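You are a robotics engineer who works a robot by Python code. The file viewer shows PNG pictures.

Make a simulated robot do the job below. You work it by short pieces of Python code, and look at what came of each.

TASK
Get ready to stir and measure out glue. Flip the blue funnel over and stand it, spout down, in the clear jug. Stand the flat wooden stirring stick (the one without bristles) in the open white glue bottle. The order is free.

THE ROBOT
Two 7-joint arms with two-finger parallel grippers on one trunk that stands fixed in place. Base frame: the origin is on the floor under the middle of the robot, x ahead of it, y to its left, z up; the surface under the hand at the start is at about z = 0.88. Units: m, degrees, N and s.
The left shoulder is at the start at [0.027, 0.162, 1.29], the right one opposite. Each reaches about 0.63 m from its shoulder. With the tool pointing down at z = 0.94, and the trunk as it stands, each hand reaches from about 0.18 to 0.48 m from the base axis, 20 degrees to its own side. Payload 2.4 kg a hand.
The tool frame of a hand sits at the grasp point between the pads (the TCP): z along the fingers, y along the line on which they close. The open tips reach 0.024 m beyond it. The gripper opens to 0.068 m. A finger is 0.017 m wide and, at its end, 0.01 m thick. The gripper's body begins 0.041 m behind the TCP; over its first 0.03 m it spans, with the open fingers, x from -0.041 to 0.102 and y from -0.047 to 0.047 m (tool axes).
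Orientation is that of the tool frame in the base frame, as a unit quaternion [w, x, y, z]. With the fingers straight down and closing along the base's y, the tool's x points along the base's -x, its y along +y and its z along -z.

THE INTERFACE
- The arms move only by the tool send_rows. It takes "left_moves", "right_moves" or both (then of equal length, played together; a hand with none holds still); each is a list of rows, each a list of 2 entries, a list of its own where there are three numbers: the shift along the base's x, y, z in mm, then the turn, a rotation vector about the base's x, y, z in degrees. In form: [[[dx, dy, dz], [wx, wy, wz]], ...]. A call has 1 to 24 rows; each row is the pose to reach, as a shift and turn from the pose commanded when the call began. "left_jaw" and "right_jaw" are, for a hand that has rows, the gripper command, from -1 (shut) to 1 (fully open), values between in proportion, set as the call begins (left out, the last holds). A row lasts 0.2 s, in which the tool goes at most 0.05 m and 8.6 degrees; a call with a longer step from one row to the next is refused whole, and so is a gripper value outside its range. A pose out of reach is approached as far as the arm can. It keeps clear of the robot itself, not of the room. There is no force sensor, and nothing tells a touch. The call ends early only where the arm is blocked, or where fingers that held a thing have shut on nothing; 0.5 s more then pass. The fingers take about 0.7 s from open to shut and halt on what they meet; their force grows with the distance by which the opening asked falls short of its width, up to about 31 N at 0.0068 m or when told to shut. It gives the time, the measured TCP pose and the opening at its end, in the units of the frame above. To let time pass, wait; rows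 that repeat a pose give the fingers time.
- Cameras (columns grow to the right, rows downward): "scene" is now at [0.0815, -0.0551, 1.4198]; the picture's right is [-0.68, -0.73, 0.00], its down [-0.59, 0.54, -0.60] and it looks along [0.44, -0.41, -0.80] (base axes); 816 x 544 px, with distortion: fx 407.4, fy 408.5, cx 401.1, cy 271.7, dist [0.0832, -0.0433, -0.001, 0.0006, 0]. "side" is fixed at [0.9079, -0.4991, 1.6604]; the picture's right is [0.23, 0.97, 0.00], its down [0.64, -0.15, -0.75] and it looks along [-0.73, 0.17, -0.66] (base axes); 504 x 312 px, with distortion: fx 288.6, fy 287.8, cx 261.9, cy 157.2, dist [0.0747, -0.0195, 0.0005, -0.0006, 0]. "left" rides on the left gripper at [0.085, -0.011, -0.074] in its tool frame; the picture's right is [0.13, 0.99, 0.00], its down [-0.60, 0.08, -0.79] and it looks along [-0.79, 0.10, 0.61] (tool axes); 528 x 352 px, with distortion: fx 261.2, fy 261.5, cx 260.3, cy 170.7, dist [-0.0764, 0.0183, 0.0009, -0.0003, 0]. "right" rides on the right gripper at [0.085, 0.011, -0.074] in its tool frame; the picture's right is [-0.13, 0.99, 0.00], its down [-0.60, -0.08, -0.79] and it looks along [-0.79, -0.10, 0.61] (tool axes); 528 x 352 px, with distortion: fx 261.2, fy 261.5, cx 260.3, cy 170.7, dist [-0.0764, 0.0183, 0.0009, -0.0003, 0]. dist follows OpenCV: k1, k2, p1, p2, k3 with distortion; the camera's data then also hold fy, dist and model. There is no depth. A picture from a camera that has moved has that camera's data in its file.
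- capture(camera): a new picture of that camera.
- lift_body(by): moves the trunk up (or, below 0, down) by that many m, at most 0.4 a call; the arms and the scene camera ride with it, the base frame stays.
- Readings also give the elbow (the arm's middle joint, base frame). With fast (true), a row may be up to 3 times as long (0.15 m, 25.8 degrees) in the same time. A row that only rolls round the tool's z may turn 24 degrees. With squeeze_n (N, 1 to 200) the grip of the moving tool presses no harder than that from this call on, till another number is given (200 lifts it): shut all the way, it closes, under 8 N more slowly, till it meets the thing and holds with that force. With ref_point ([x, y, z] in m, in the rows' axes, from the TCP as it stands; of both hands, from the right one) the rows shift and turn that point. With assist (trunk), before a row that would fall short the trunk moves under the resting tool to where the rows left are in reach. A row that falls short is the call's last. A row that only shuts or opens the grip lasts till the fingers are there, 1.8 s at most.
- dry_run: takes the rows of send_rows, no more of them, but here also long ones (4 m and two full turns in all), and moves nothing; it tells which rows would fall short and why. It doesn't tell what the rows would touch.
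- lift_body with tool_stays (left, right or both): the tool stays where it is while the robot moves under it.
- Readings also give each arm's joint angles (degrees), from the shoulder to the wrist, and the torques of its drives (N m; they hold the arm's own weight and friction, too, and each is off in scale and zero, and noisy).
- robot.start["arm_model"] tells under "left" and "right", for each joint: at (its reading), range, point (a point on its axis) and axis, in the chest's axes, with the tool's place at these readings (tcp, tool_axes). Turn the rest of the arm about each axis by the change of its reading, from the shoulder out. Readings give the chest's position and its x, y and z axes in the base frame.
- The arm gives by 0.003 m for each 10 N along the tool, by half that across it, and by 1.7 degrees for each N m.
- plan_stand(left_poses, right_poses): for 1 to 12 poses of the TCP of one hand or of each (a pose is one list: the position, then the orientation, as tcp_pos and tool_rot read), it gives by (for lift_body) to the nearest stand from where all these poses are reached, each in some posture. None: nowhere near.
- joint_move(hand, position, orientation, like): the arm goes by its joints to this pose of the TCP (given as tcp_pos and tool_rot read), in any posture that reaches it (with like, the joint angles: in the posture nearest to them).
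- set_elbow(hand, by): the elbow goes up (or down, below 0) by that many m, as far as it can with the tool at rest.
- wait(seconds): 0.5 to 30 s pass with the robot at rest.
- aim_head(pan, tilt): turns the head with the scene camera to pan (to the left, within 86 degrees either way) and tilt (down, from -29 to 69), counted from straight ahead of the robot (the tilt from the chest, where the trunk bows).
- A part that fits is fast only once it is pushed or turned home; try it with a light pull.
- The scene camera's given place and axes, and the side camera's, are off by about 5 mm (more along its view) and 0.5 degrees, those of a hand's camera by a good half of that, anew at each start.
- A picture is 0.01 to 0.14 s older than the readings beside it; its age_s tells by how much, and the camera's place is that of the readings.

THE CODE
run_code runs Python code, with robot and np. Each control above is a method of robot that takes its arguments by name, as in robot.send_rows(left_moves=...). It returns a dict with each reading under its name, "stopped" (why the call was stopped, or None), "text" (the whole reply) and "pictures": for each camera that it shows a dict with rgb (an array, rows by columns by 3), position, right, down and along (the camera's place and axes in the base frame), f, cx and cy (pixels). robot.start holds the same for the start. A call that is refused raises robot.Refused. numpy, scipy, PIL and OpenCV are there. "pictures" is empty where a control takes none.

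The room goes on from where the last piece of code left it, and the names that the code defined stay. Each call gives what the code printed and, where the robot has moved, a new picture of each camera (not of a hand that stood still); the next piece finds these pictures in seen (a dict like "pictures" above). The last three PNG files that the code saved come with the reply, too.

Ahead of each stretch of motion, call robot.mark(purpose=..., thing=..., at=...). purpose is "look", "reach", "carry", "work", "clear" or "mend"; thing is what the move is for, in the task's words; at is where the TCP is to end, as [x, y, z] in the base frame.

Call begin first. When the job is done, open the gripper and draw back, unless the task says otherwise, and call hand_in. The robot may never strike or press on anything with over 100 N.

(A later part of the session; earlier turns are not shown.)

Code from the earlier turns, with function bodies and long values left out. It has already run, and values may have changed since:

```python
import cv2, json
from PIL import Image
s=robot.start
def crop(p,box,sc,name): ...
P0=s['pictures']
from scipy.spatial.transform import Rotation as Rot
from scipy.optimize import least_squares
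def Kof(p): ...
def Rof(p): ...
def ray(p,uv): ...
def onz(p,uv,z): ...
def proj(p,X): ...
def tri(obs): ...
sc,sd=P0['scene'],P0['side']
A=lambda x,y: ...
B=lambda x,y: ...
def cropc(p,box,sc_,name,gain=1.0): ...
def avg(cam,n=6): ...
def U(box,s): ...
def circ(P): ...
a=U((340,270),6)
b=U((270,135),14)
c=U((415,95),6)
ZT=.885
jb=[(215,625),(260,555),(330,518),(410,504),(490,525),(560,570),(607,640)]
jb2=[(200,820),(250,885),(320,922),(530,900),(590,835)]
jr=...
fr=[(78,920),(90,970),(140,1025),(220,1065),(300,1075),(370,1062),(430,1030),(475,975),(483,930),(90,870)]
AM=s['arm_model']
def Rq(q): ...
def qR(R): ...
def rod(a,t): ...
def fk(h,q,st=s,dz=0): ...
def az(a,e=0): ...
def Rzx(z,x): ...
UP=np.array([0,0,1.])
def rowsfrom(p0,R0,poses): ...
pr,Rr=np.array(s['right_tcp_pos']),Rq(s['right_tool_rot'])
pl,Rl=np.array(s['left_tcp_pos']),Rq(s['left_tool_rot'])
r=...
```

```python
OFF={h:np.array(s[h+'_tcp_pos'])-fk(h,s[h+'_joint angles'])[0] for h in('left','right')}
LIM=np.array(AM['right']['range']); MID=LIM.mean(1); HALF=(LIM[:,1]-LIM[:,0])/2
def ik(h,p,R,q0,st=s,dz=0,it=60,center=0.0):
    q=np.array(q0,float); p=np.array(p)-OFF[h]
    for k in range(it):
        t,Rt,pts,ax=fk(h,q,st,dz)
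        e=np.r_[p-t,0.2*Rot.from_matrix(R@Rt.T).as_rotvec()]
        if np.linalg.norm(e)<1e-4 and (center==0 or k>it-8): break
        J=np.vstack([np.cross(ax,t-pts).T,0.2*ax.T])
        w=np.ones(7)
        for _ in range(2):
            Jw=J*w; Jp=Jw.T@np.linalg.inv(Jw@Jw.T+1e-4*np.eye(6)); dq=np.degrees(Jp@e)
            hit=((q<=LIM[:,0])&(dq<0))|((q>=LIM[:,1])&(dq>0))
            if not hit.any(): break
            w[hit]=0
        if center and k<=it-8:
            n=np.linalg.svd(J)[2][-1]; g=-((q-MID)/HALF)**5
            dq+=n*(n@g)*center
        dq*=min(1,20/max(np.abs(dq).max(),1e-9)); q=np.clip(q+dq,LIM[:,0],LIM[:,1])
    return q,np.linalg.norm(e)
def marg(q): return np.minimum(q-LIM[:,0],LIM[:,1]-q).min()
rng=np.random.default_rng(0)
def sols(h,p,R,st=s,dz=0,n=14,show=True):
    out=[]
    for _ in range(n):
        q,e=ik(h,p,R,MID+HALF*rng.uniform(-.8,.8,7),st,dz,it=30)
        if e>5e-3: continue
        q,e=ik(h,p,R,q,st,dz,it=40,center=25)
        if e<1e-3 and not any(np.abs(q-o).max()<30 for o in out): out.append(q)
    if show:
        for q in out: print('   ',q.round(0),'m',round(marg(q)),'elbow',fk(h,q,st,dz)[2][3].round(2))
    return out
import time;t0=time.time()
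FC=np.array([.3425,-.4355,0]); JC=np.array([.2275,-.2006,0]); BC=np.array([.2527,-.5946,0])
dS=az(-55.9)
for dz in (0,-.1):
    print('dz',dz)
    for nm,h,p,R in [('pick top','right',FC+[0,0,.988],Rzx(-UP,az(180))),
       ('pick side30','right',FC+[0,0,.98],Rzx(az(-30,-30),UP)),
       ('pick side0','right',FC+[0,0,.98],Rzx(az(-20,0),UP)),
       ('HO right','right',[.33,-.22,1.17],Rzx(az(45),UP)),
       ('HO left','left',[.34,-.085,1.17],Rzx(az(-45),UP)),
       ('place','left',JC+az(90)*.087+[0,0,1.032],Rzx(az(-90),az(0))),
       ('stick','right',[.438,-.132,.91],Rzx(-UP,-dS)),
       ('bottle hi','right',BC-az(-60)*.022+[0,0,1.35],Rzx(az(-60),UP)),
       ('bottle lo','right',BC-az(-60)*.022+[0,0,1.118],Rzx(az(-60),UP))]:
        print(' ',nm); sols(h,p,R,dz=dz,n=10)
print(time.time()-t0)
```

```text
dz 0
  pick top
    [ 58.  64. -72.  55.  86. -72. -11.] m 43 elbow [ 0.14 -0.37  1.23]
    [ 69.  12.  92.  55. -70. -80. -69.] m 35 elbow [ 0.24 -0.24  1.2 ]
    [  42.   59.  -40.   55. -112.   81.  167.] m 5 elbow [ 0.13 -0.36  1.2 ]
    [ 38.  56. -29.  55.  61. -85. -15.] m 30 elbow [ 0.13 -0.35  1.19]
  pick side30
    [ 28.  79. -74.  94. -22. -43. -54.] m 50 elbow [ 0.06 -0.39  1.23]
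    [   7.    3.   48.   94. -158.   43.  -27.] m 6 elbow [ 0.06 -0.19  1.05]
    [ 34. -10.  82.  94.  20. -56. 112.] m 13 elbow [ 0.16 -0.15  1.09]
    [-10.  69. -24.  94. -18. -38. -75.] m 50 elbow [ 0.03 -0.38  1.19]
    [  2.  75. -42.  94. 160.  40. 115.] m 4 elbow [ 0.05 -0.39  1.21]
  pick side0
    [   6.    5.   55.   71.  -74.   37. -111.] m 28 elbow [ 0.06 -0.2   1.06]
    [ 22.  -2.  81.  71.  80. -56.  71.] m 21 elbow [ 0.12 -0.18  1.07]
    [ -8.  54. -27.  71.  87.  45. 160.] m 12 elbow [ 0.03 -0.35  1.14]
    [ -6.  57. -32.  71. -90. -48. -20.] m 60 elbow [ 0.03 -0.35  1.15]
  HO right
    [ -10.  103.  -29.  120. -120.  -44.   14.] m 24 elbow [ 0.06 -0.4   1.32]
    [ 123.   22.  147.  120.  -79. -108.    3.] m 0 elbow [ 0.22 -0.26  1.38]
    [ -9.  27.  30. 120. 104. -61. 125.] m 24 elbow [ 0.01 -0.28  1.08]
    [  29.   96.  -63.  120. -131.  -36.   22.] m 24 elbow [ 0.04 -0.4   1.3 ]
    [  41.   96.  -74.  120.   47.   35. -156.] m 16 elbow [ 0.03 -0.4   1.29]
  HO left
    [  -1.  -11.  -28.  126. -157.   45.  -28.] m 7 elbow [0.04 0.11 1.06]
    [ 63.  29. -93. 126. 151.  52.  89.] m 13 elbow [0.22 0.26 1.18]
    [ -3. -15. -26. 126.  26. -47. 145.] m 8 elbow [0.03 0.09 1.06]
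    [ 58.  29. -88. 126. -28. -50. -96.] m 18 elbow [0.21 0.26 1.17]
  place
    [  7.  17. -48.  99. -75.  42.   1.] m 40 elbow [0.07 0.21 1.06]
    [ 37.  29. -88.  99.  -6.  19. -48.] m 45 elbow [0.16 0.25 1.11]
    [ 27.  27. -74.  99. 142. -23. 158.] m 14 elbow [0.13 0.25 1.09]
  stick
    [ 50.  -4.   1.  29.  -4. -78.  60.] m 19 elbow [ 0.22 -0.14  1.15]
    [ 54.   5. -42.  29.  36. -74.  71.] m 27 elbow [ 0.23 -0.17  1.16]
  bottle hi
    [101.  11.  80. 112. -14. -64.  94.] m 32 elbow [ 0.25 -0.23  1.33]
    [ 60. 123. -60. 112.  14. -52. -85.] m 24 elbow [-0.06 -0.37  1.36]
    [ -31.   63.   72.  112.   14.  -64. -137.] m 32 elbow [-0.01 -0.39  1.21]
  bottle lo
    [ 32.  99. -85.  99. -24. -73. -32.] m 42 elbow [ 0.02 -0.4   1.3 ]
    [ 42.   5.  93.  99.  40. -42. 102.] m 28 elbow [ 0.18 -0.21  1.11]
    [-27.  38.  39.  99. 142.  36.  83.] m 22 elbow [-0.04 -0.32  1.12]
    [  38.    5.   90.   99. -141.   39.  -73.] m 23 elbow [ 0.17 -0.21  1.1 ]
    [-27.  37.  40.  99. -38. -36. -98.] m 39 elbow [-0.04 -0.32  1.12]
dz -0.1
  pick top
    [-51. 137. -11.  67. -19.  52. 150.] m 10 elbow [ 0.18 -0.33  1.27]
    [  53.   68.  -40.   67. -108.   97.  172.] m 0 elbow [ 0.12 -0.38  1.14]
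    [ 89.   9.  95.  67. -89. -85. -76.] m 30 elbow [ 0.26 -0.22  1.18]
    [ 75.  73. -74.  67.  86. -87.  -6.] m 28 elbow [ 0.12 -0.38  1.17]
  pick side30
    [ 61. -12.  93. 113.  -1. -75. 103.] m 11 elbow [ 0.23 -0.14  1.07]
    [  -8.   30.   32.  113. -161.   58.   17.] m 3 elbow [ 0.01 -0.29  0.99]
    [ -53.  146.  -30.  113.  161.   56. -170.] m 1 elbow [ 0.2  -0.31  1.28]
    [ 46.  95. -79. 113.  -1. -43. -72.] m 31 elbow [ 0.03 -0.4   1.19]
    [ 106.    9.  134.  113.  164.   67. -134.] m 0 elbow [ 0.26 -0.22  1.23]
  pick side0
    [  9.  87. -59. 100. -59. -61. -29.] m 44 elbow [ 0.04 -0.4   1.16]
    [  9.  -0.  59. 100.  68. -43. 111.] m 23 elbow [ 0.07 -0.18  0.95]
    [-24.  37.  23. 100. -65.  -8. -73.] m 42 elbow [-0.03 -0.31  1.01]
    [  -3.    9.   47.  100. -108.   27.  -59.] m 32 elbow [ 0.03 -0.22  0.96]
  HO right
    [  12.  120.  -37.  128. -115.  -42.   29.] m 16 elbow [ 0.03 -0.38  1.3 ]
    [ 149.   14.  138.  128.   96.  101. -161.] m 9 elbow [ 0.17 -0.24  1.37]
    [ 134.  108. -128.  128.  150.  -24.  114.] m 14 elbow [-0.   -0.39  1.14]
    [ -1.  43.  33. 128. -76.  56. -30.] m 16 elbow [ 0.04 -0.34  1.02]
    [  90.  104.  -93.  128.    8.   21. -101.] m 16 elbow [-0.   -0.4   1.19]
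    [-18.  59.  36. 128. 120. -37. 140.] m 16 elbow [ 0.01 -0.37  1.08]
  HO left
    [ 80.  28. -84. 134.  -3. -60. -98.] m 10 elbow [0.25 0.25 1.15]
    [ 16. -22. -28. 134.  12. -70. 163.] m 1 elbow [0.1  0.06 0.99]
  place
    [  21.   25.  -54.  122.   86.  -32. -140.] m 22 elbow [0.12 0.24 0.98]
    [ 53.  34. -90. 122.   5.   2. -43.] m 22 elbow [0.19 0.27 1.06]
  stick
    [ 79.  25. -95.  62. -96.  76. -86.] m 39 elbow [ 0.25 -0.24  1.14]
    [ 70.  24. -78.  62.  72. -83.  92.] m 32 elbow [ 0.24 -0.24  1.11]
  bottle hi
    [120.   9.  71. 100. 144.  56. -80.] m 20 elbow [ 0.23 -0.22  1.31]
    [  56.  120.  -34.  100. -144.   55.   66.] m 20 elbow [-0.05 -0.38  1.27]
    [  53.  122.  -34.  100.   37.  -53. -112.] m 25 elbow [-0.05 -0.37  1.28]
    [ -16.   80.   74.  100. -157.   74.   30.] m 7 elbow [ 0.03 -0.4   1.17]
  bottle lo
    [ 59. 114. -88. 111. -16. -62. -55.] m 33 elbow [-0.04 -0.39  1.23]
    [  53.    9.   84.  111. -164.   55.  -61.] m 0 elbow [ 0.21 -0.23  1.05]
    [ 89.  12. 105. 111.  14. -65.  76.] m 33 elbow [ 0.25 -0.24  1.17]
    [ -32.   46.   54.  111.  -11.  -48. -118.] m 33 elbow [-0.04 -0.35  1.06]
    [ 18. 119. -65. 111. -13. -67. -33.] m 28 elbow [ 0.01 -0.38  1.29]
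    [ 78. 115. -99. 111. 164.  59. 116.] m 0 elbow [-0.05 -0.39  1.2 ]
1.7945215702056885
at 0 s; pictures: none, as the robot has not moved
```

```python
tabaz=np.degrees(np.arctan2(-.4465+.4357,.2695-.3427))%360; print(tabaz, np.degrees(np.arctan2(-.4447+.4357,.286-.3427))%360)
Rpick=Rzx(-UP,az(99))
q0=np.array(s['right_joint angles'])
for z in (1.15,.99):
    print(z); S=sols('right',FC+[0,0,z],Rpick,n=20)
qg,e=ik('right',FC+[0,0,1.15],Rpick,[70,70,-60,60,86,-90,70]); print(qg,e)
for t in np.linspace(0,1,9):
    p,R,pts,_=fk('right',q0+(qg-q0)*t); print(p+OFF['right'],R[:,2].round(2),pts[3].round(2))
HC=np.array([.42,-.25,1.19])
for ps in (-45,-60):
  RHl=Rzx(az(ps),-UP); pHl=HC-az(ps)*.087
  print('left HO',ps);sols('left',pHl,RHl,n=20)
  print('right HO',ps);sols('right',HC-az(ps+90)*.105,Rzx(az(ps+90),UP),n=20)
  Rpl=Rzx(az(-90),az(0))
  r=robot.dry_run(left_moves=rowsfrom(pl,Rl,[(pHl-az(ps)*.05,RHl),(pHl,RHl),(JC+az(90)*.087+[0,0,1.19],Rpl),(JC+az(90)*.087+[0,0,1.03],Rpl)])); print(r['text'])
```

```text
188.3929251873925 189.01932243138168
1.15
    [  97.   73.  -91.   67.  -90.   95. -105.] m 20 elbow [ 0.12 -0.38  1.3 ]
    [ 94.  73. -86.  67.  88. -96.  75.] m 19 elbow [ 0.12 -0.38  1.3 ]
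    [100.   9.  94.  67. -99. -88.   5.] m 27 elbow [ 0.26 -0.22  1.32]
    [  79.   13.   65.   67.  113.  110. -172.] m 0 elbow [ 0.25 -0.24  1.25]
    [ -40.  121.   14.   67.  -55.   73. -112.] m 26 elbow [ 0.13 -0.36  1.37]
    [ 123.   18.  128.   67.   39.   66. -161.] m 11 elbow [ 0.22 -0.25  1.39]
    [-43. 117.  23.  67. 118. -77.  71.] m 23 elbow [ 0.13 -0.37  1.36]
0.99
    [ 51.  63. -58.  55.  79. -76.  70.] m 39 elbow [ 0.13 -0.36  1.22]
    [  65.   12.   84.   55.  118.   85. -167.] m 5 elbow [ 0.23 -0.24  1.19]
    [  64.   65.  -81.   55.  -90.   70. -110.] m 45 elbow [ 0.14 -0.37  1.24]
    [ 38.  56. -28.  55.  61. -85.  66.] m 30 elbow [ 0.13 -0.35  1.19]
[  77.0499   71.5938  -61.1573   67.2588   79.8199 -101.8939   74.4422] 3.2244454268232206e-06
[ 0.2812 -0.3042  1.3994] [ 0. -0. -1.] [ 0.08 -0.32  1.47]
[ 0.2583 -0.372   1.3873] [ 0.08  0.02 -1.  ] [ 0.05 -0.34  1.45]
[ 0.2365 -0.4262  1.3567] [ 0.13  0.06 -0.99] [ 0.03 -0.37  1.42]
[ 0.2235 -0.4632  1.3124] [ 0.14  0.1  -0.98] [ 0.02 -0.38  1.38]
[ 0.2241 -0.4823  1.2622] [ 0.13  0.14 -0.98] [ 0.02 -0.4   1.35]
[ 0.2391 -0.485   1.2147] [ 0.1   0.17 -0.98] [ 0.03 -0.4   1.32]
[ 0.2664 -0.4749  1.1772] [ 0.05  0.16 -0.99] [ 0.06 -0.4   1.29]
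[ 0.3022 -0.4569  1.1547] [ 0.01  0.11 -0.99] [ 0.09 -0.39  1.28]
[ 0.3425 -0.4355  1.15  ] [ 0. -0. -1.] [ 0.12 -0.38  1.28]
left HO -45
    [ 43.  -1. -68. 104. -19. -44.  52.] m 22 elbow [0.19 0.14 1.12]
    [ 64.   4. -87. 104. 158.  53. -99.] m 6 elbow [0.24 0.15 1.18]
right HO -45
    [ -20.  112.  -29.   94. -125.  -68.   35.] m 35 elbow [ 0.08 -0.39  1.35]
    [  2.  39.  38.  94. 116. -76. 117.] m 39 elbow [ 0.05 -0.32  1.11]
    [ 130.   40.  143.   94.  -92. -102.   24.] m 4 elbow [ 0.18 -0.33  1.38]
    [  61.   96.  -86.   94.   24.   53. -124.] m 48 elbow [ 0.03 -0.4   1.29]
left hand would fall short: row 1, 2, 3 (row 1: joint 5 at its end (1 is at the shoulder); short by 0.037 m and 18.0 degrees; another posture of the arm reaches the last pose; with assist the robot looks for a place from which the rows are in reach)
left HO -60
    [ 41.   3. -56. 100.  23. -27.  13.] m 26 elbow [0.19 0.16 1.11]
    [ 61.  12. -79. 100.  -9. -24.  69.] m 35 elbow [0.24 0.19 1.17]
    [  46.    6.  -61.  100. -164.   25. -154.] m 0 elbow [0.2  0.17 1.13]
    [  87.   11. -107.  100.  146.   35.  -60.] m 18 elbow [0.26 0.18 1.26]
right HO -60
    [  99.  109. -120.  117.   30.   27. -136.] m 27 elbow [-0.03 -0.39  1.27]
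    [-16.  34.  42. 117. -72.  51. -53.] m 27 elbow [-0.01 -0.31  1.11]
    [-13.  31.  43. 117. 105. -56. 129.] m 27 elbow [-0.  -0.3  1.1]
    [  16.  110.  -58.  117. -111.  -48.   15.] m 27 elbow [ 0.03 -0.39  1.35]
    [141.  40. 140. 117. -84. -91.   9.] m 7 elbow [ 0.15 -0.33  1.41]
every row is in reach
at 0 s; pictures: scene, side
```

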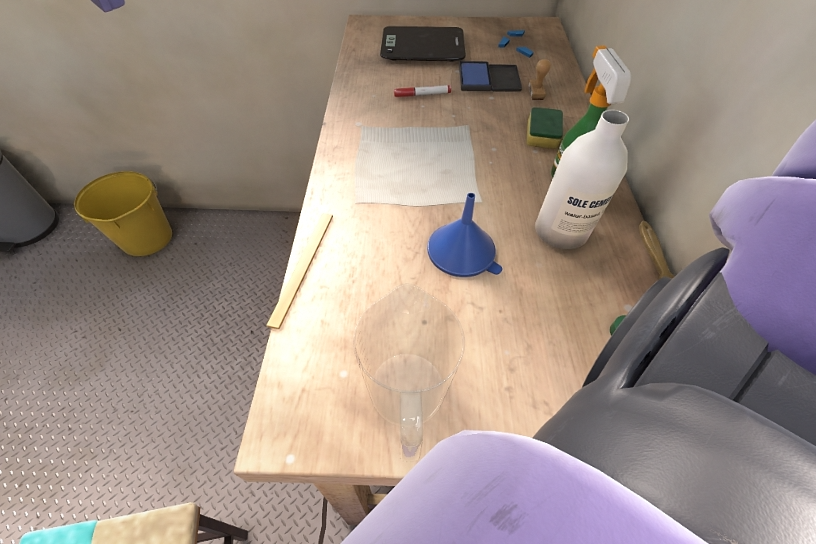

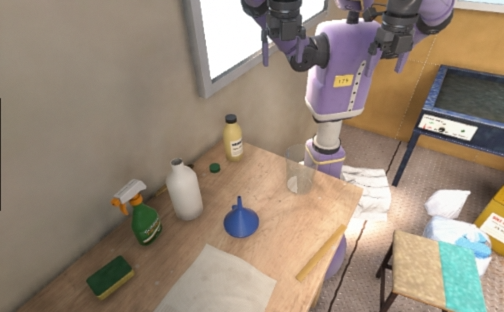

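```python
robot.mark(purpose='reach',thing='blue funnel',at=[.3425,-.4355,.988])
st=robot.joint_move(hand='right',position=[.3425,-.4355,1.13],orientation=qR(Rpick),like=[77,71,-66,67,82,-96,74])
print(st['text'])
```

```text
time: 2.6
left_tcp_pos: [0.3235, -0.0617, 1.3623]
left_tool_rot: [-0.002, -0.001, 1.0, 0.002]
left_grip_width: 0.068
left_joint angles: [126.2, -6.1, -79.0, 51.8, -65.2, 115.1, -113.1]
left_joint torques: [6.75, 2.55, 1.89, -1.36, 0.05, 0.09, 0.0]
left_elbow: [0.2168, 0.1082, 1.4249]
right_tcp_pos: [0.3448, -0.4373, 1.1286]
right_tool_rot: [0.001, 0.648, 0.761, -0.002]
right_grip_width: 0.0678
right_joint angles: [74.8, 71.8, -63.5, 67.1, 80.7, -97.3, 74.3]
right_joint torques: [4.98, 2.51, 3.55, 0.22, 0.05, 0.03, -0.06]
right_elbow: [0.1238, -0.3808, 1.2728]
trunk travel left (down, up): [-0.503, 0.347]
chest position: [0.0134, -0.0032, 1.291]
chest axes: [[0.9994, 0.0001, -0.0333], [0.0, 1.0, 0.003], [0.0333, -0.003, 0.9994]]
head pan, tilt: [-42.7, 52.8]
at 3 s; pictures: scene, right, side
```

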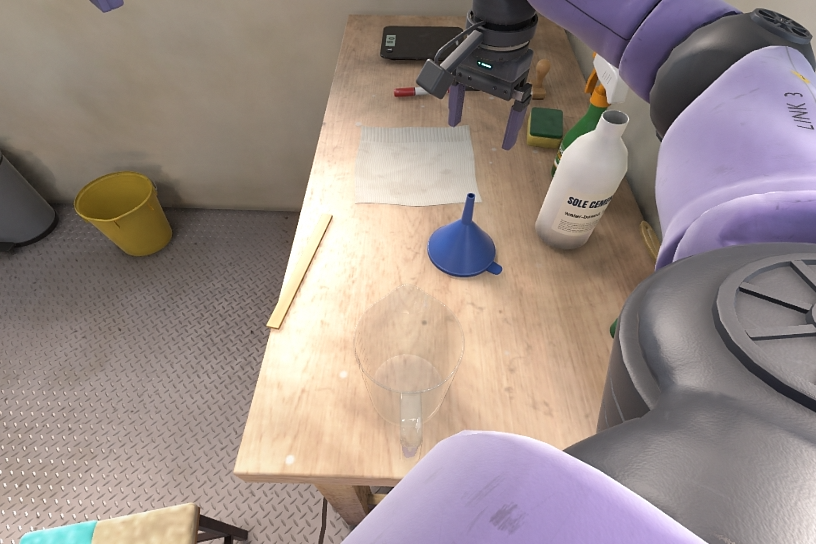

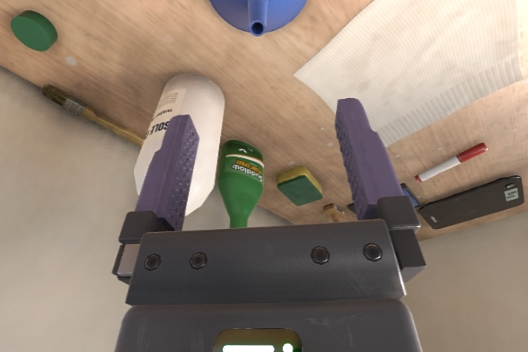

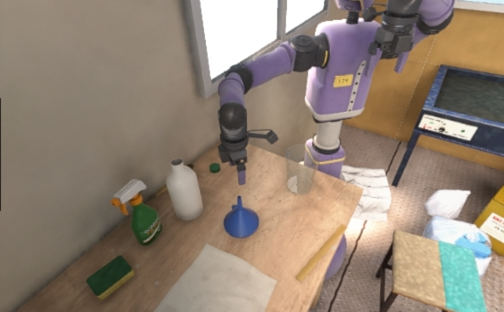

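```python
P1=dict(seen); st1=st
def mark_img(p,pts,box,sc_,name,cols=None,gain=1):
    a=p['rgb'][box[1]:box[3],box[0]:box[2]]
    if gain!=1: a=np.clip((a-a.mean((0,1)))*gain+140,0,255).astype(np.uint8)
    a=cv2.resize(a,None,fx=sc_,fy=sc_,interpolation=cv2.INTER_CUBIC).copy()
    if len(pts):
      for i,uv in enumerate(proj(p,np.array(pts))):
        x,y=(uv-box[:2]+.5)*sc_-.5
        if abs(x)<1e4 and abs(y)<1e4: cv2.circle(a,(int(round(x)),int(round(y))),2,(255,0,0) if cols is None else cols[i],-1)
    Image.fromarray(a).save(name)
def pose(st,h): return np.array(st[h+'_tcp_pos']),Rq(st[h+'_tool_rot'])
def tips(st,h):
    p,R=pose(st,h);w=st[h+'_grip_width']/2
    return [p+R@np.array([x,y,.024]) for x in(-.006,0,.006) for y in (-w,w)]
def ring(c,r,n=UP,k=36):
    u=np.cross(n,[.3,.9,.1]);u/=np.linalg.norm(u);v=np.cross(n,u); return [np.array(c)+r*(np.cos(t)*u+np.sin(t)*v) for t in np.linspace(0,2*np.pi,k,endpoint=False)]
pts=tips(st,'right')+[FC+[0,0,1.009],[.3946,-.5494,.8874]]+ring(FC+[0,0,.892],.0565)
mark_img(P1['right'],pts,(140,0,400,150),5,'a.png')
mark_img(P1['scene'],pts,(400,60,560,290),5,'b.png')
mark_img(P1['side'],pts,(200,130,290,245),8,'c.png')
print(tri([(sc,c(337,604)),(sd,B(546,485)),(P1['right'],(257.5,28.5)),(P0['right'],U((100,0),4)(338,17))]))
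```

```text
(array([ 0.3408, -0.4353,  1.0079]), [0.0018, 0.0007, 0.0012, 0.0027])
at 3 s; pictures: a.png, b.png, c.png
```

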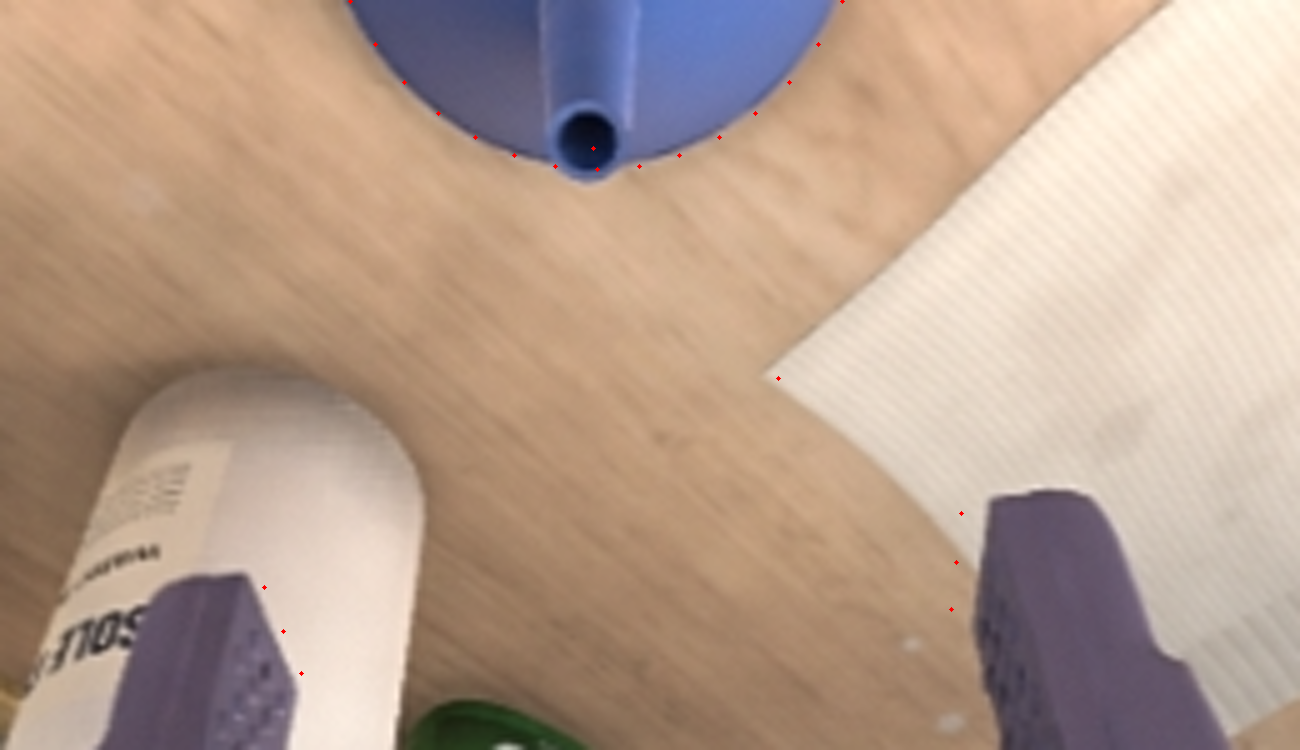

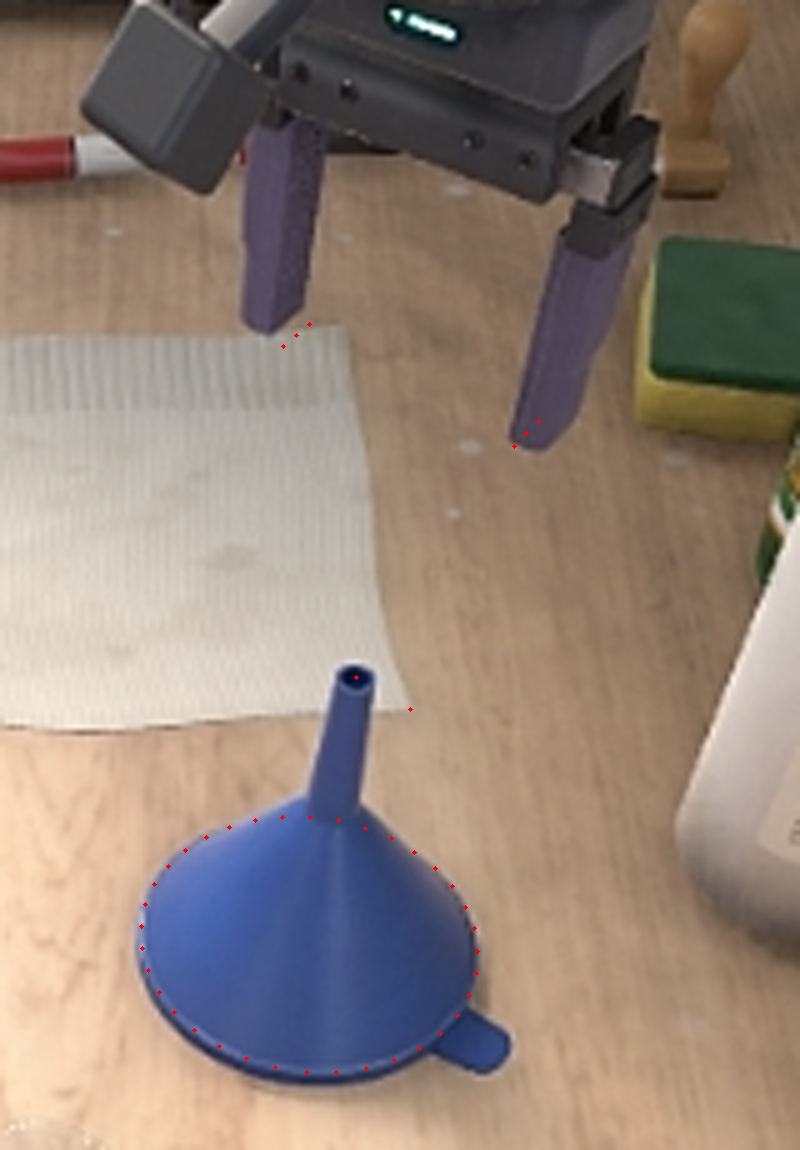

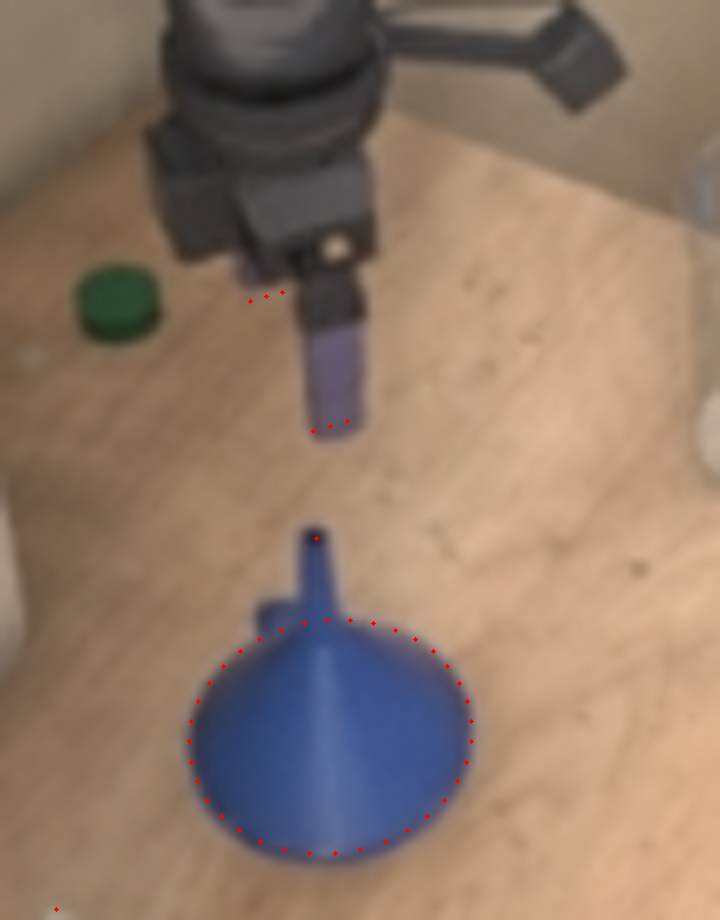

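```python
from scipy.spatial.transform import Slerp
from scipy.ndimage import gaussian_filter1d
def dense(p0,R0,wps,vp=.04,vr=7.5,blend=0.0):
    P=[np.array(p0,float)]+[np.array(w[0],float) for w in wps]; Rs=[R0]+[w[1] for w in wps]
    L=[0]
    for i in range(len(wps)):
        L.append(L[-1]+max(np.linalg.norm(P[i+1]-P[i])/vp,np.degrees(Rot.from_matrix(Rs[i+1]@Rs[i].T).magnitude())/vr,1e-3))
    u=np.linspace(0,L[-1],401); PP=np.array([np.interp(u,L,np.array(P)[:,k]) for k in range(3)]).T
    Q=Slerp(L,Rot.from_matrix(np.array(Rs)))(u).as_quat()
    for i in range(1,len(Q)):
        if Q[i]@Q[i-1]<0: Q[i]*=-1
    X=np.c_[PP,Q]
    if blend:
        E=np.r_[2*X[0]-X[:0:-1],X,2*X[-1]-X[-2::-1]]; X=gaussian_filter1d(E,blend/L[-1]*400,axis=0)[400:801]
    return X,L[-1]
def sample(X,n,ramp=1.5):
    t=np.linspace(0,n,1001); v=np.minimum(1,np.minimum(t,n-t)/ramp+.05); c_=np.cumsum(v); c_=(c_-c_[0])/(c_[-1]-c_[0])
    f=np.interp(np.arange(1,n+1),t,c_)*400
    Y=np.array([np.interp(f,np.arange(401),X[:,k]) for k in range(7)]).T
    return [(y[:3],Rot.from_quat(y[3:]).as_matrix()) for y in Y]
def plan(st,n=None,vp=.04,vr=7.5,blend=0.,**hands):
    D={h:dense(*pose(st,h),w,vp,vr,blend) for h,w in hands.items()}
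    if n is None: n=int(np.ceil(max(d[1] for d in D.values())+1.2))
    PS={h:sample(D[h][0],n) for h in D}
    return {h+'_moves':rowsfrom(*pose(st,h),PS[h]) for h in D},PS
def show(st,hs=('left','right')):
    print('t',st['time'],'stopped',st['stopped'])
    for h in hs: print(h,st[h+'_tcp_pos'],st[h+'_tool_rot'],'w',st[h+'_grip_width'],'q',st[h+'_joint angles'],'tau',st[h+'_joint torques'],'elb',st[h+'_elbow'])
FC=np.array([.3415,-.4348,0])
mv,_=plan(st,vp=.03,right=[(FC+[0,0,.988],Rpick)])
print(robot.dry_run(**mv)['text'])
st=robot.send_rows(**mv,right_jaw=0.1); show(st)
```

```text
every row is in reach
t 5.0 stopped None
left [0.3239, -0.0615, 1.3621] [-0.002, -0.001, 1.0, 0.001] w 0.068 q [126.2, -6.1, -79.0, 51.7, -65.2, 115.1, -113.2] tau [7.2, 2.77, 1.99, -1.35, 0.09, 0.08, 0.0] elb [0.2168, 0.1082, 1.4249]
right [0.3374, -0.4316, 0.9924] [-0.001, 0.649, 0.761, 0.001] w 0.0369 q [54.2, 65.8, -65.9, 58.8, 83.1, -73.1, 71.8] tau [4.98, 5.27, 2.95, 0.16, -0.01, -0.01, 0.0] elb [0.1272, -0.3714, 1.2247]
at 5 s; pictures: scene, right, side
```

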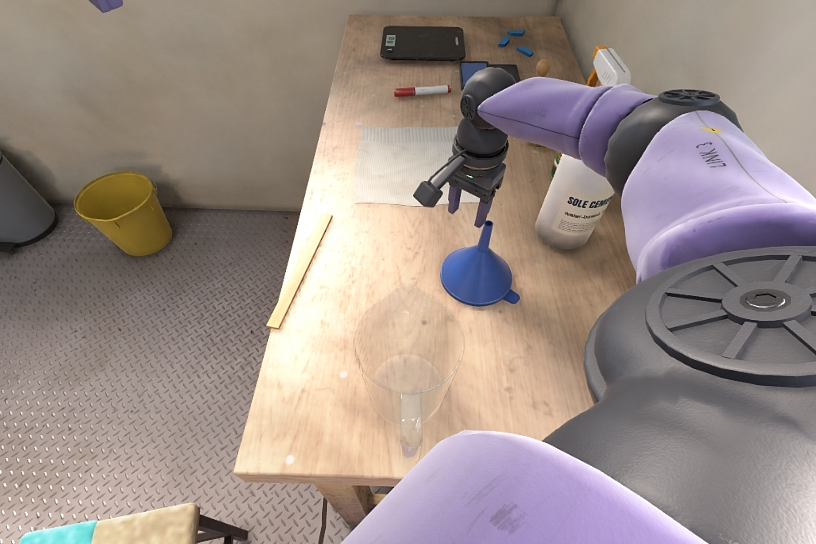

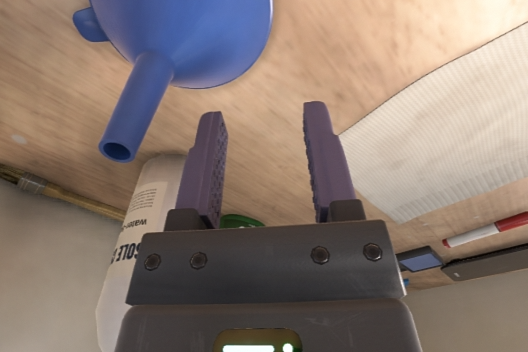

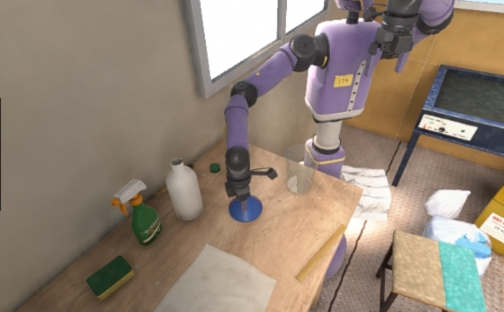

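```python
print(st['text']); print(np.array(mv['right_moves']).round(1).tolist())
P2=dict(seen); st2=st
for k in st['pictures']: print(k,st['pictures'][k]['position'],seen[k]['position'] if k in seen else None)
Image.fromarray(np.hstack([st['pictures']['right']['rgb'],seen['right']['rgb']])).save('a.png') if 'right' in st['pictures'] else None
pts=tips(st,'right')
mark_img(P2['scene'],pts,(400,120,560,320),5,'b.png')
mark_img(P2['side'],pts,(200,130,290,245),8,'c.png')
print(fk('right',st['right_joint angles'],st)[0]+OFF['right'],fk('right',st1['right_joint angles'],st1)[0]+OFF['right'])
```

```text
time: 5.0
left_tcp_pos: [0.3239, -0.0615, 1.3621]
left_tool_rot: [-0.002, -0.001, 1.0, 0.001]
left_grip_width: 0.068
left_joint angles: [126.2, -6.1, -79.0, 51.7, -65.2, 115.1, -113.2]
left_joint torques: [7.2, 2.77, 1.99, -1.35, 0.09, 0.08, 0.0]
left_elbow: [0.2168, 0.1082, 1.4249]
right_tcp_pos: [0.3374, -0.4316, 0.9924]
right_tool_rot: [-0.001, 0.649, 0.761, 0.001]
right_grip_width: 0.0369
right_joint angles: [54.2, 65.8, -65.9, 58.8, 83.1, -73.1, 71.8]
right_joint torques: [4.98, 5.27, 2.95, 0.16, -0.01, -0.01, 0.0]
right_elbow: [0.1272, -0.3714, 1.2247]
right joints allow a turn about the tool's z of: [100.0, -240.0]
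trunk travel left (down, up): [-0.503, 0.347]
chest position: [0.0135, -0.0031, 1.291]
chest axes: [[0.9994, 0.0001, -0.0333], [0.0, 1.0, 0.0029], [0.0333, -0.0029, 0.9994]]
head pan, tilt: [-42.7, 52.8]
[[[-0.3, 0.2, -11.7], [0.0, -0.0, -0.0]], [[-0.9, 0.7, -40.1], [0.1, -0.0, -0.0]], [[-1.7, 1.3, -70.4], [0.1, -0.0, -0.1]], [[-2.4, 1.8, -100.6], [0.2, -0.0, -0.1]], [[-3.0, 2.3, -129.1], [0.2, -0.1, -0.2]], [[-3.3, 2.5, -140.6], [0.2, -0.1, -0.2]]]
[ 0.3407 -0.4332  0.9909] [ 0.3458 -0.4379  1.1292]
at 5 s; pictures: b.png, c.png
```

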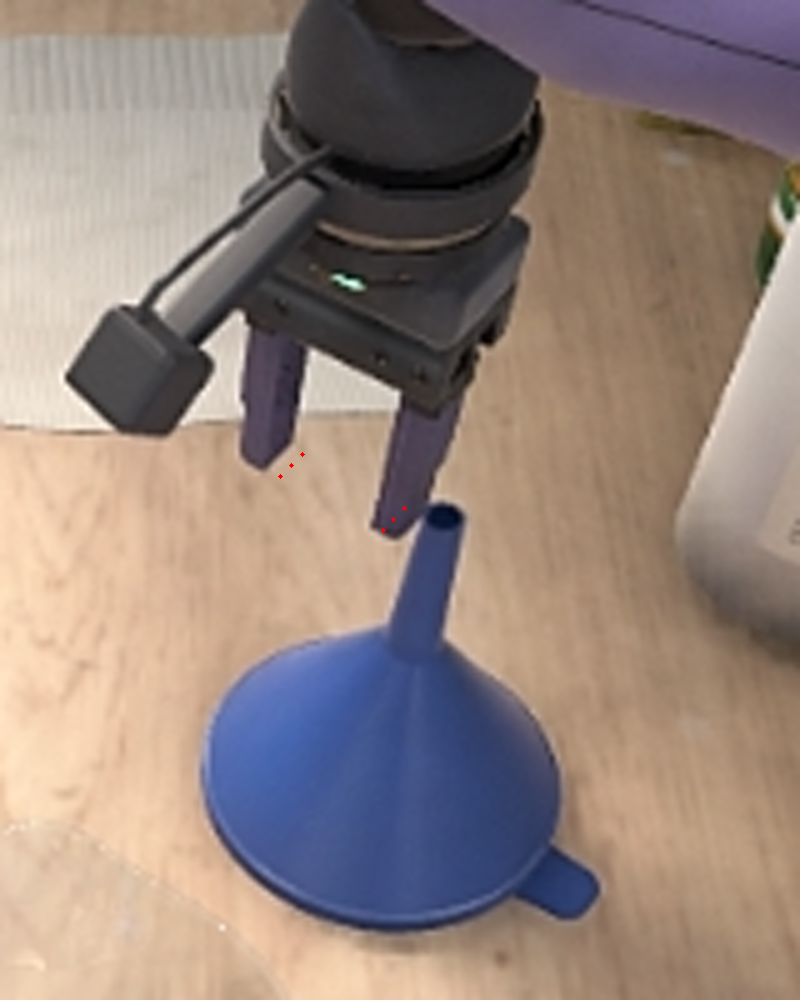

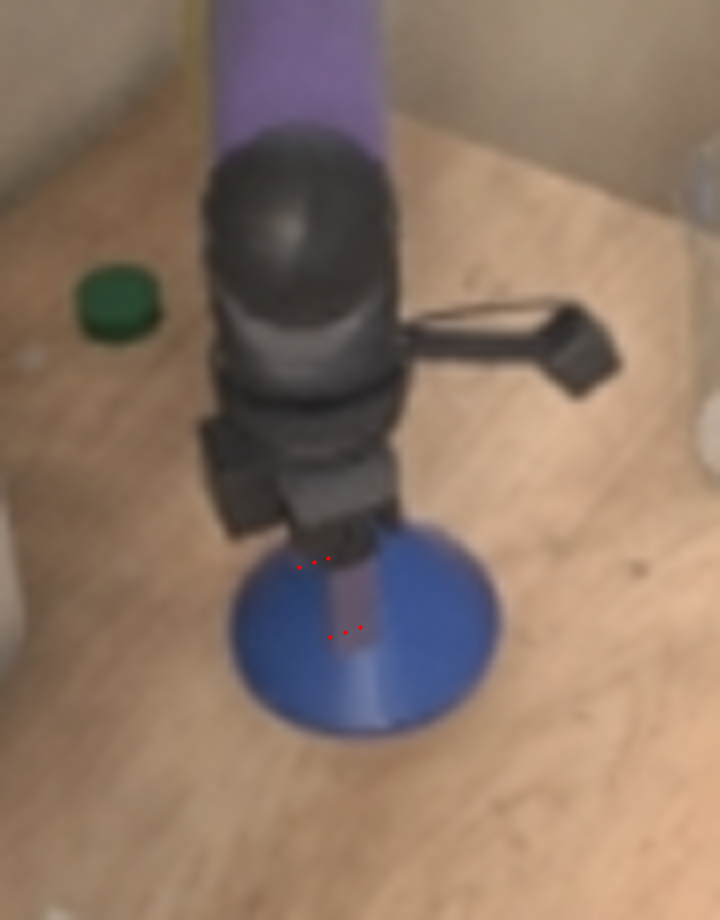

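```python
b2=U((400,120),5); sc2=P2['scene']
print(onz(sc2,b2(444,518),1.009), tri([(sc2,b2(444,518)),(P2['right'],(117,151))]))
print(circ([onz(sc2,b2(*q),ZT) for q in [(235,856),(290,908),(350,928),(400,933),(460,923),(500,905)]]))
T=np.array([onz(sc2,b2(*q),ZT+.002) for q in [(514,893),(552,846),(598,884),(568,918),(591,906)]]);print(T)
cropc(P2['right'],(50,0,340,180),4,'a.png')
print(P2['right']['position'],st['pictures'].keys())
print(P2['right']['position']-pose(st,'right')[1]@(pose(st1,'right')[1].T@(P1['right']['position']-pose(st1,'right')[0])))
```

```text
[ 0.2886 -0.4108  1.009 ] (array([ 0.2892, -0.4115,  1.0073]), [0.0006, 0.0006])
(array([ 0.2874, -0.4093,  0.0547]), np.float64(0.000824374191988976))
[[ 0.2319 -0.4089  0.887 ]
 [ 0.2351 -0.4316  0.887 ]
 [ 0.2165 -0.4306  0.887 ]
 [ 0.215  -0.4138  0.887 ]
 [ 0.213  -0.4225  0.887 ]]
[ 0.3353 -0.3461  1.0648] dict_keys([])
[ 0.3384 -0.4329  0.9892]
at 5 s; pictures: a.png
```

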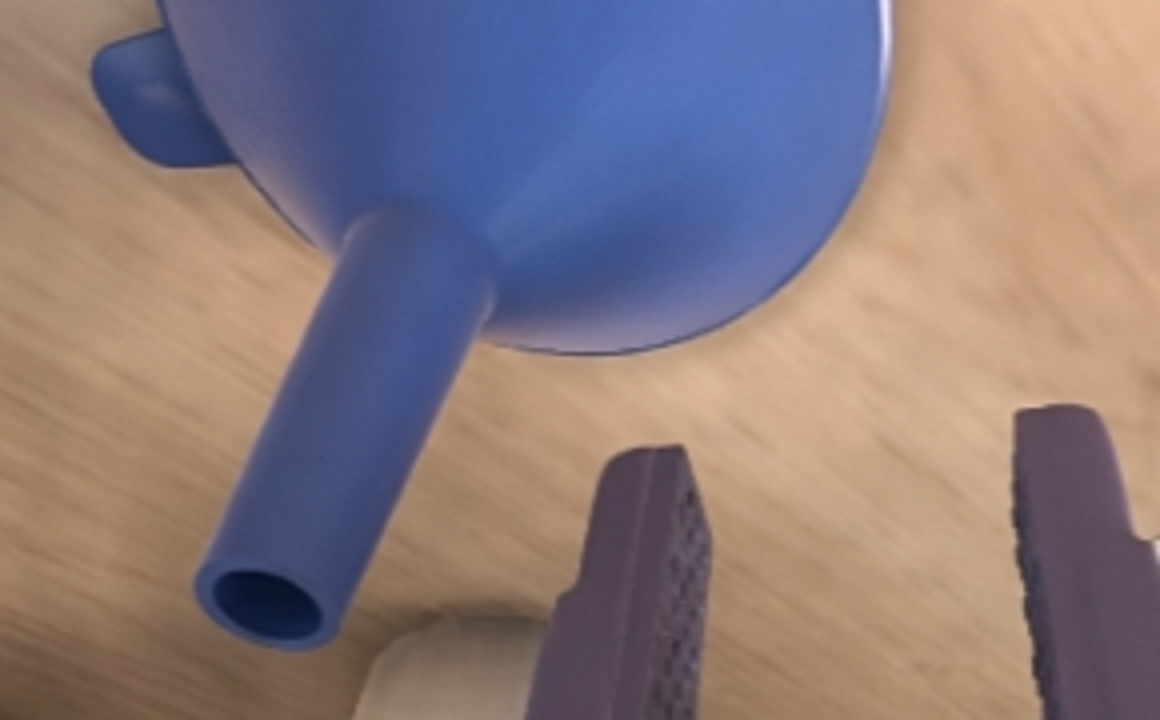

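```python
def toolcam(h,p=None):
    p0=P0[h]; R=Rq(s[h+'_tool_rot']); d=dict(p0 if p is None else p)
    d['position']=np.array([.085,.011 if h=='right' else -.011,-.074])
    for k in('right','down','along'): d[k]=R.T@p0[k]
    return d
tc=toolcam('right',P2['right']); a2=U((50,0),4)
print(tc['right'],tc['down'],tc['along'])
for z in (-.017,-.019,-.021): print(z,onz(tc,a2(267,604),z),circ([onz(tc,a2(*q),z) for q in [(195,585),(230,558),(300,567),(340,615),(300,651),(230,635)]]),
   circ([onz(tc,a2(*q),z+.117) for q in [(163,20),(243,165),(300,232),(500,344),(600,354),(720,328),(820,245),(875,130),(892,20)]]))
print([onz(tc,a2(*q),.024) for q in [(683,445),(1015,410),(711,530)]])
print([onz(tc,a2(*q),.103) for q in [(163,28),(238,163),(92,70),(150,163)]])
```

```text
[-0.1283  0.9917 -0.0004] [-0.6026 -0.0783 -0.7942] [-0.7876 -0.1017  0.6076]
-0.017 [ 0.0282 -0.0446 -0.017 ] (array([ 0.0279, -0.0446,  0.006 ]), np.float64(0.0004873866609831695)) (array([ 0.0267, -0.0458,  0.0562]), np.float64(0.0004476634332642587))
-0.019 [ 0.0302 -0.0427 -0.019 ] (array([ 0.0299, -0.0426,  0.0058]), np.float64(0.0004702853782011934)) (array([ 0.0274, -0.0451,  0.0555]), np.float64(0.0004425178766362045))
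-0.021 [ 0.0322 -0.0407 -0.021 ] (array([ 0.032 , -0.0407,  0.0056]), np.float64(0.00045318409541068947)) (array([ 0.0281, -0.0445,  0.0549]), np.float64(0.0004373723200252616))
[array([ 0.007 , -0.0183,  0.024 ]), array([0.0071, 0.0211, 0.024 ]), array([-0.0072, -0.0181,  0.024 ])]
[array([ 0.0385, -0.1031,  0.103 ]), array([ 0.0163, -0.1033,  0.103 ]), array([ 0.0347, -0.1187,  0.103 ]), array([ 0.0189, -0.1188,  0.103 ])]
at 5 s; pictures: none, as the robot has not moved
```

```python
CMD={'right':(np.array([.3392,-.433,.9894]),Rot.from_rotvec(np.radians(mv['right_moves'][-1][1])).as_matrix()@Rpick),'left':(pl.copy(),Rl.copy())}
def plan(n=None,vp=.04,vr=7.5,blend=0.,**hands):
    D={h:dense(*CMD[h],w,vp,vr,blend) for h,w in hands.items()}
    if n is None: n=int(np.ceil(max(d[1] for d in D.values())+1.2))
    PS={h:sample(D[h][0],n) for h in D}
    return {h+'_moves':rowsfrom(*CMD[h],PS[h]) for h in D},PS
def go(pl_,**kw):
    global st
    mv,PS=pl_
    st=robot.send_rows(**mv,**kw)
    for h in PS:
        CMD[h]=PS[h][-1]; p,R=pose(st,h)
        print(h,'err mm',((p-CMD[h][0])*1000).round(1),'deg',np.degrees(Rot.from_matrix(R@CMD[h][1].T).as_rotvec()).round(2))
    show(st,PS.keys()); return st
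p0=CMD['right'][0]
tg=p0+Rpick@np.array([.028,-.0464,.001])
pl_=plan(vp=.016,blend=.4,right=[(p0+Rpick@np.array([-.002,-.0464,0]),Rpick),(tg,Rpick)])
print([(Rpick.T@(q[0]-p0)).round(3) for q in pl_[1]['right']])
d=robot.dry_run(**pl_[0])['text'];print(d)
if d.startswith('every'):
    robot.mark(purpose='mend',thing='blue funnel',at=tg.tolist())
    go(pl_,right_jaw=.4)
```

```text
[array([-0.   , -0.006,  0.   ]), array([-0.001, -0.022,  0.   ]), array([-0.001, -0.038,  0.   ]), array([ 0.007, -0.046,  0.   ]), array([ 0.022, -0.046,  0.001]), array([ 0.028, -0.046,  0.001])]
every row is in reach
right err mm [-1.8 -0.2  0.6] deg [0.16 0.01 0.08]
t 6.7 stopped None
right [0.2872, -0.4128, 0.989] [-0.001, 0.649, 0.761, 0.001] w 0.048 q [44.7, 79.7, -66.4, 83.0, 85.0, -66.2, 83.6] tau [3.61, 6.48, 3.34, 0.16, 0.08, 0.03, -0.03] elb [0.0793, -0.3924, 1.2466]
at 7 s; pictures: scene, right, side
```

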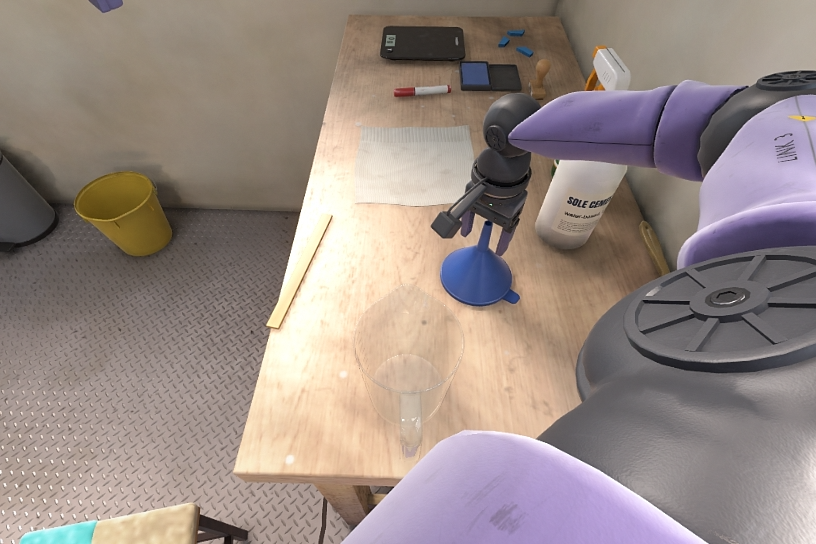

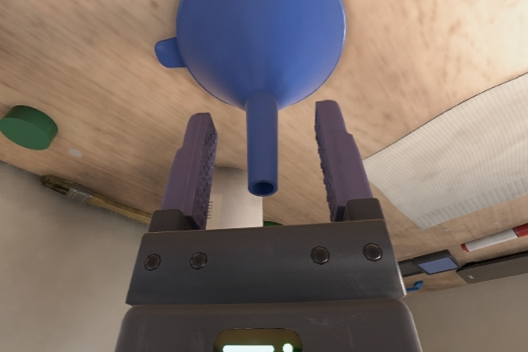

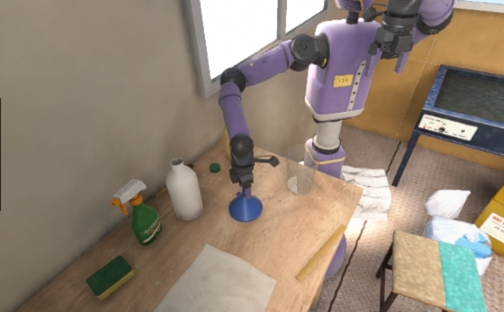

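```python
P3=dict(seen); tc=toolcam('right',P3['right'])
q=onz(tc,(262.5,187.5),-.018);print(q)
if abs(q[0])<.003 and abs(q[1])<.004:
    robot.mark(purpose='reach',thing='blue funnel',at=tg.tolist())
    st=robot.send_rows(right_moves=[[[0,0,0],[0,0,0]]],right_jaw=-1,squeeze_n=25); show(st,['right'])
```

```text
[ 0.0018  0.0011 -0.018 ]
t 8.0 stopped None
right [0.2871, -0.4128, 0.9888] [-0.002, 0.649, 0.761, 0.001] w 0.0167 q [44.7, 79.6, -66.4, 83.0, 84.9, -66.3, 83.6] tau [4.25, 5.78, 3.53, 0.04, -0.03, -0.04, 0.0] elb [0.0793, -0.3924, 1.2466]
at 8 s; pictures: scene, right, side
```

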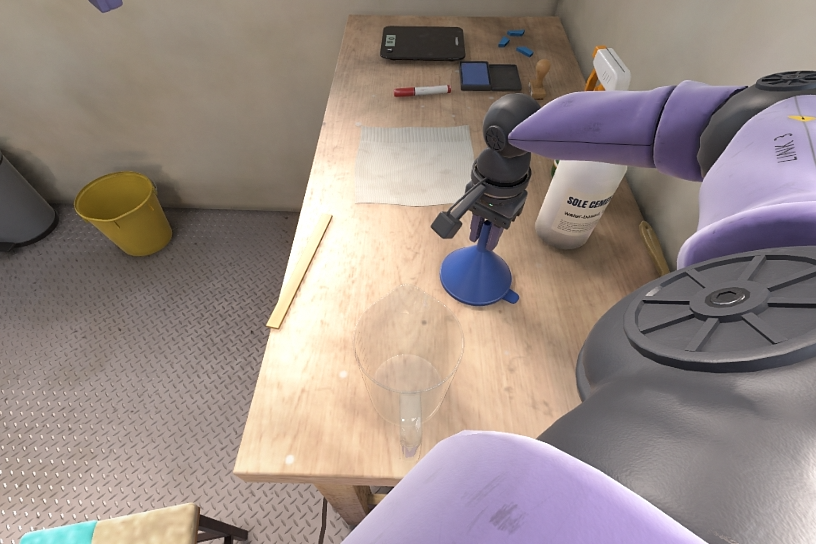

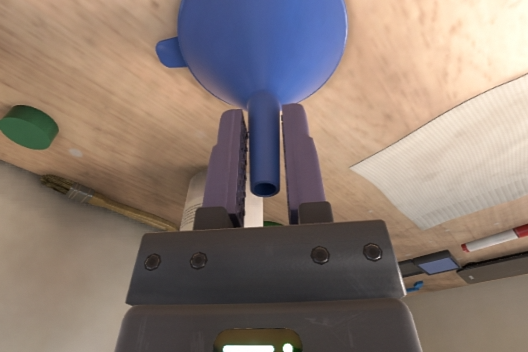

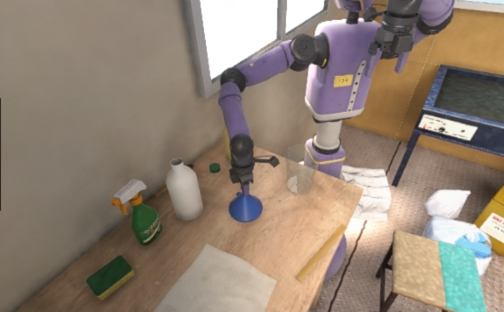

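```python
P4=dict(seen); cropc(P4['right'],(140,0,380,240),5,'a.png')
def HO(HC,ps,back=.04):
    Rr_=Rzx(az(ps+90),UP); Rl_=Rzx(az(ps),-UP)
    return (HC-az(ps+90)*.104,Rr_),(HC-az(ps)*(.087+back),Rl_)
for HC in ([.42,-.25,1.19],[.42,-.25,1.15],[.40,-.24,1.17]):
  for ps in (-50,-60):
    HC=np.array(HC); r_,l_=HO(HC,ps)
    pl_=plan(blend=1.,right=[(tg+[.01,0,.13],Rpick),r_],left=[l_])
    print(HC,ps,len(pl_[0]['left_moves']),robot.dry_run(**pl_[0])['text'])
    l2=HO(HC,ps,0)[1]
    for pa in (-75,-90):
        Rpl=Rzx(az(pa),az(pa+90)); pp=JC-az(pa)*.087
        print('    ',pa,robot.dry_run(left_moves=rowsfrom(*CMD['left'],[l_,l2,(pp+[0,0,1.19],Rpl),(pp+[0,0,1.03],Rpl),(pp-az(pa)*.06+[0,0,1.03],Rpl)]))['text'])
```

```text
[ 0.42 -0.25  1.19] -50 19 left hand would fall short: row 15, 16, 17, 18, 19 (row 15: joint 5 at its end (1 is at the shoulder); short by 0.003 m and 2.0 degrees; another posture of the arm reaches the last pose; with assist the robot looks for a place from which the rows are in reach)
     -75 left hand would fall short: row 1, 2, 3, 4, 5 (row 1: joint 5 at its end (1 is at the shoulder); short by 0.04 m and 21.0 degrees; another posture of the arm reaches the last pose; with assist the robot looks for a place from which the rows are in reach)
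     -90 left hand would fall short: row 1, 2, 3 (row 1: joint 5 at its end (1 is at the shoulder); short by 0.04 m and 21.0 degrees; another posture of the arm reaches the last pose; with assist the robot looks for a place from which the rows are in reach)
[ 0.42 -0.25  1.19] -60 19 every row is in reach
     -75 left hand would fall short: row 3, 4, 5 (row 3: joint 5, 7 at its end (1 is at the shoulder); short by 0.149 m and 83.0 degrees; another posture of the arm reaches the last pose; with assist the robot looks for a place from which the rows are in reach)
     -90 every row is in reach
[ 0.42 -0.25  1.15] -50 19 left hand would fall short: row 15, 16, 17, 18, 19 (row 15: joint 5 at its end (1 is at the shoulder); short by 0.012 m and 5.0 degrees; another posture of the arm reaches the last pose; with assist the robot looks for a place from which the rows are in reach)
     -75 left hand would fall short: row 1, 2, 3, 4, 5 (row 1: joint 5 at its end (1 is at the shoulder); short by 0.056 m and 24.0 degrees; another posture of the arm reaches the last pose; with assist the robot looks for a place from which the rows are in reach)
     -90 left hand would fall short: row 1, 2, 3 (row 1: joint 5 at its end (1 is at the shoulder); short by 0.056 m and 24.0 degrees; another posture of the arm reaches the last pose; with assist the robot looks for a place from which the rows are in reach)
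[ 0.42 -0.25  1.15] -60 19 every row is in reach
     -75 left hand would fall short: row 3, 4, 5 (row 3: joint 5, 7 at its end (1 is at the shoulder); short by 0.162 m and 89.0 degrees; another posture of the arm reaches the last pose; with assist the robot looks for a place from which the rows are in reach)
     -90 left hand would fall short: row 3 (row 3: joint 5, 7 at its end (1 is at the shoulder); short by 0.153 m and 253.0 degrees; another posture of the arm reaches the last pose; with assist the robot looks for a place from which the rows are in reach)
[ 0.4  -0.24  1.17] -50 19 left hand would fall short: row 15, 16, 17, 18, 19 (row 15: joint 5 at its end (1 is at the shoulder); short by 0.007 m and 4.0 degrees; another posture of the arm reaches the last pose; with assist the robot looks for a place from which the rows are in reach)
     -75 left hand would fall short: row 1, 2, 3, 4, 5 (row 1: joint 5 at its end (1 is at the shoulder); short by 0.047 m and 23.0 degrees; another posture of the arm reaches the last pose; with assist the robot looks for a place from which the rows are in reach)
     -90 left hand would fall short: row 1, 2, 3 (row 1: joint 5 at its end (1 is at the shoulder); short by 0.047 m and 23.0 degrees; another posture of the arm reaches the last pose; with assist the robot looks for a place from which the rows are in reach)
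[ 0.4  -0.24  1.17] -60 19 every row is in reach
     -75 left hand would fall short: row 3, 4, 5 (row 3: joint 5, 7 at its end (1 is at the shoulder); short by 0.142 m and 90.0 degrees; another posture of the arm reaches the last pose; with assist the robot looks for a place from which the rows are in reach)
     -90 left hand would fall short: row 3 (row 3: joint 5, 7 at its end (1 is at the shoulder); short by 0.131 m and 256.0 degrees; another posture of the arm reaches the last pose; with assist the robot looks for a place from which the rows are in reach)
at 8 s; pictures: scene, side, a.png
```

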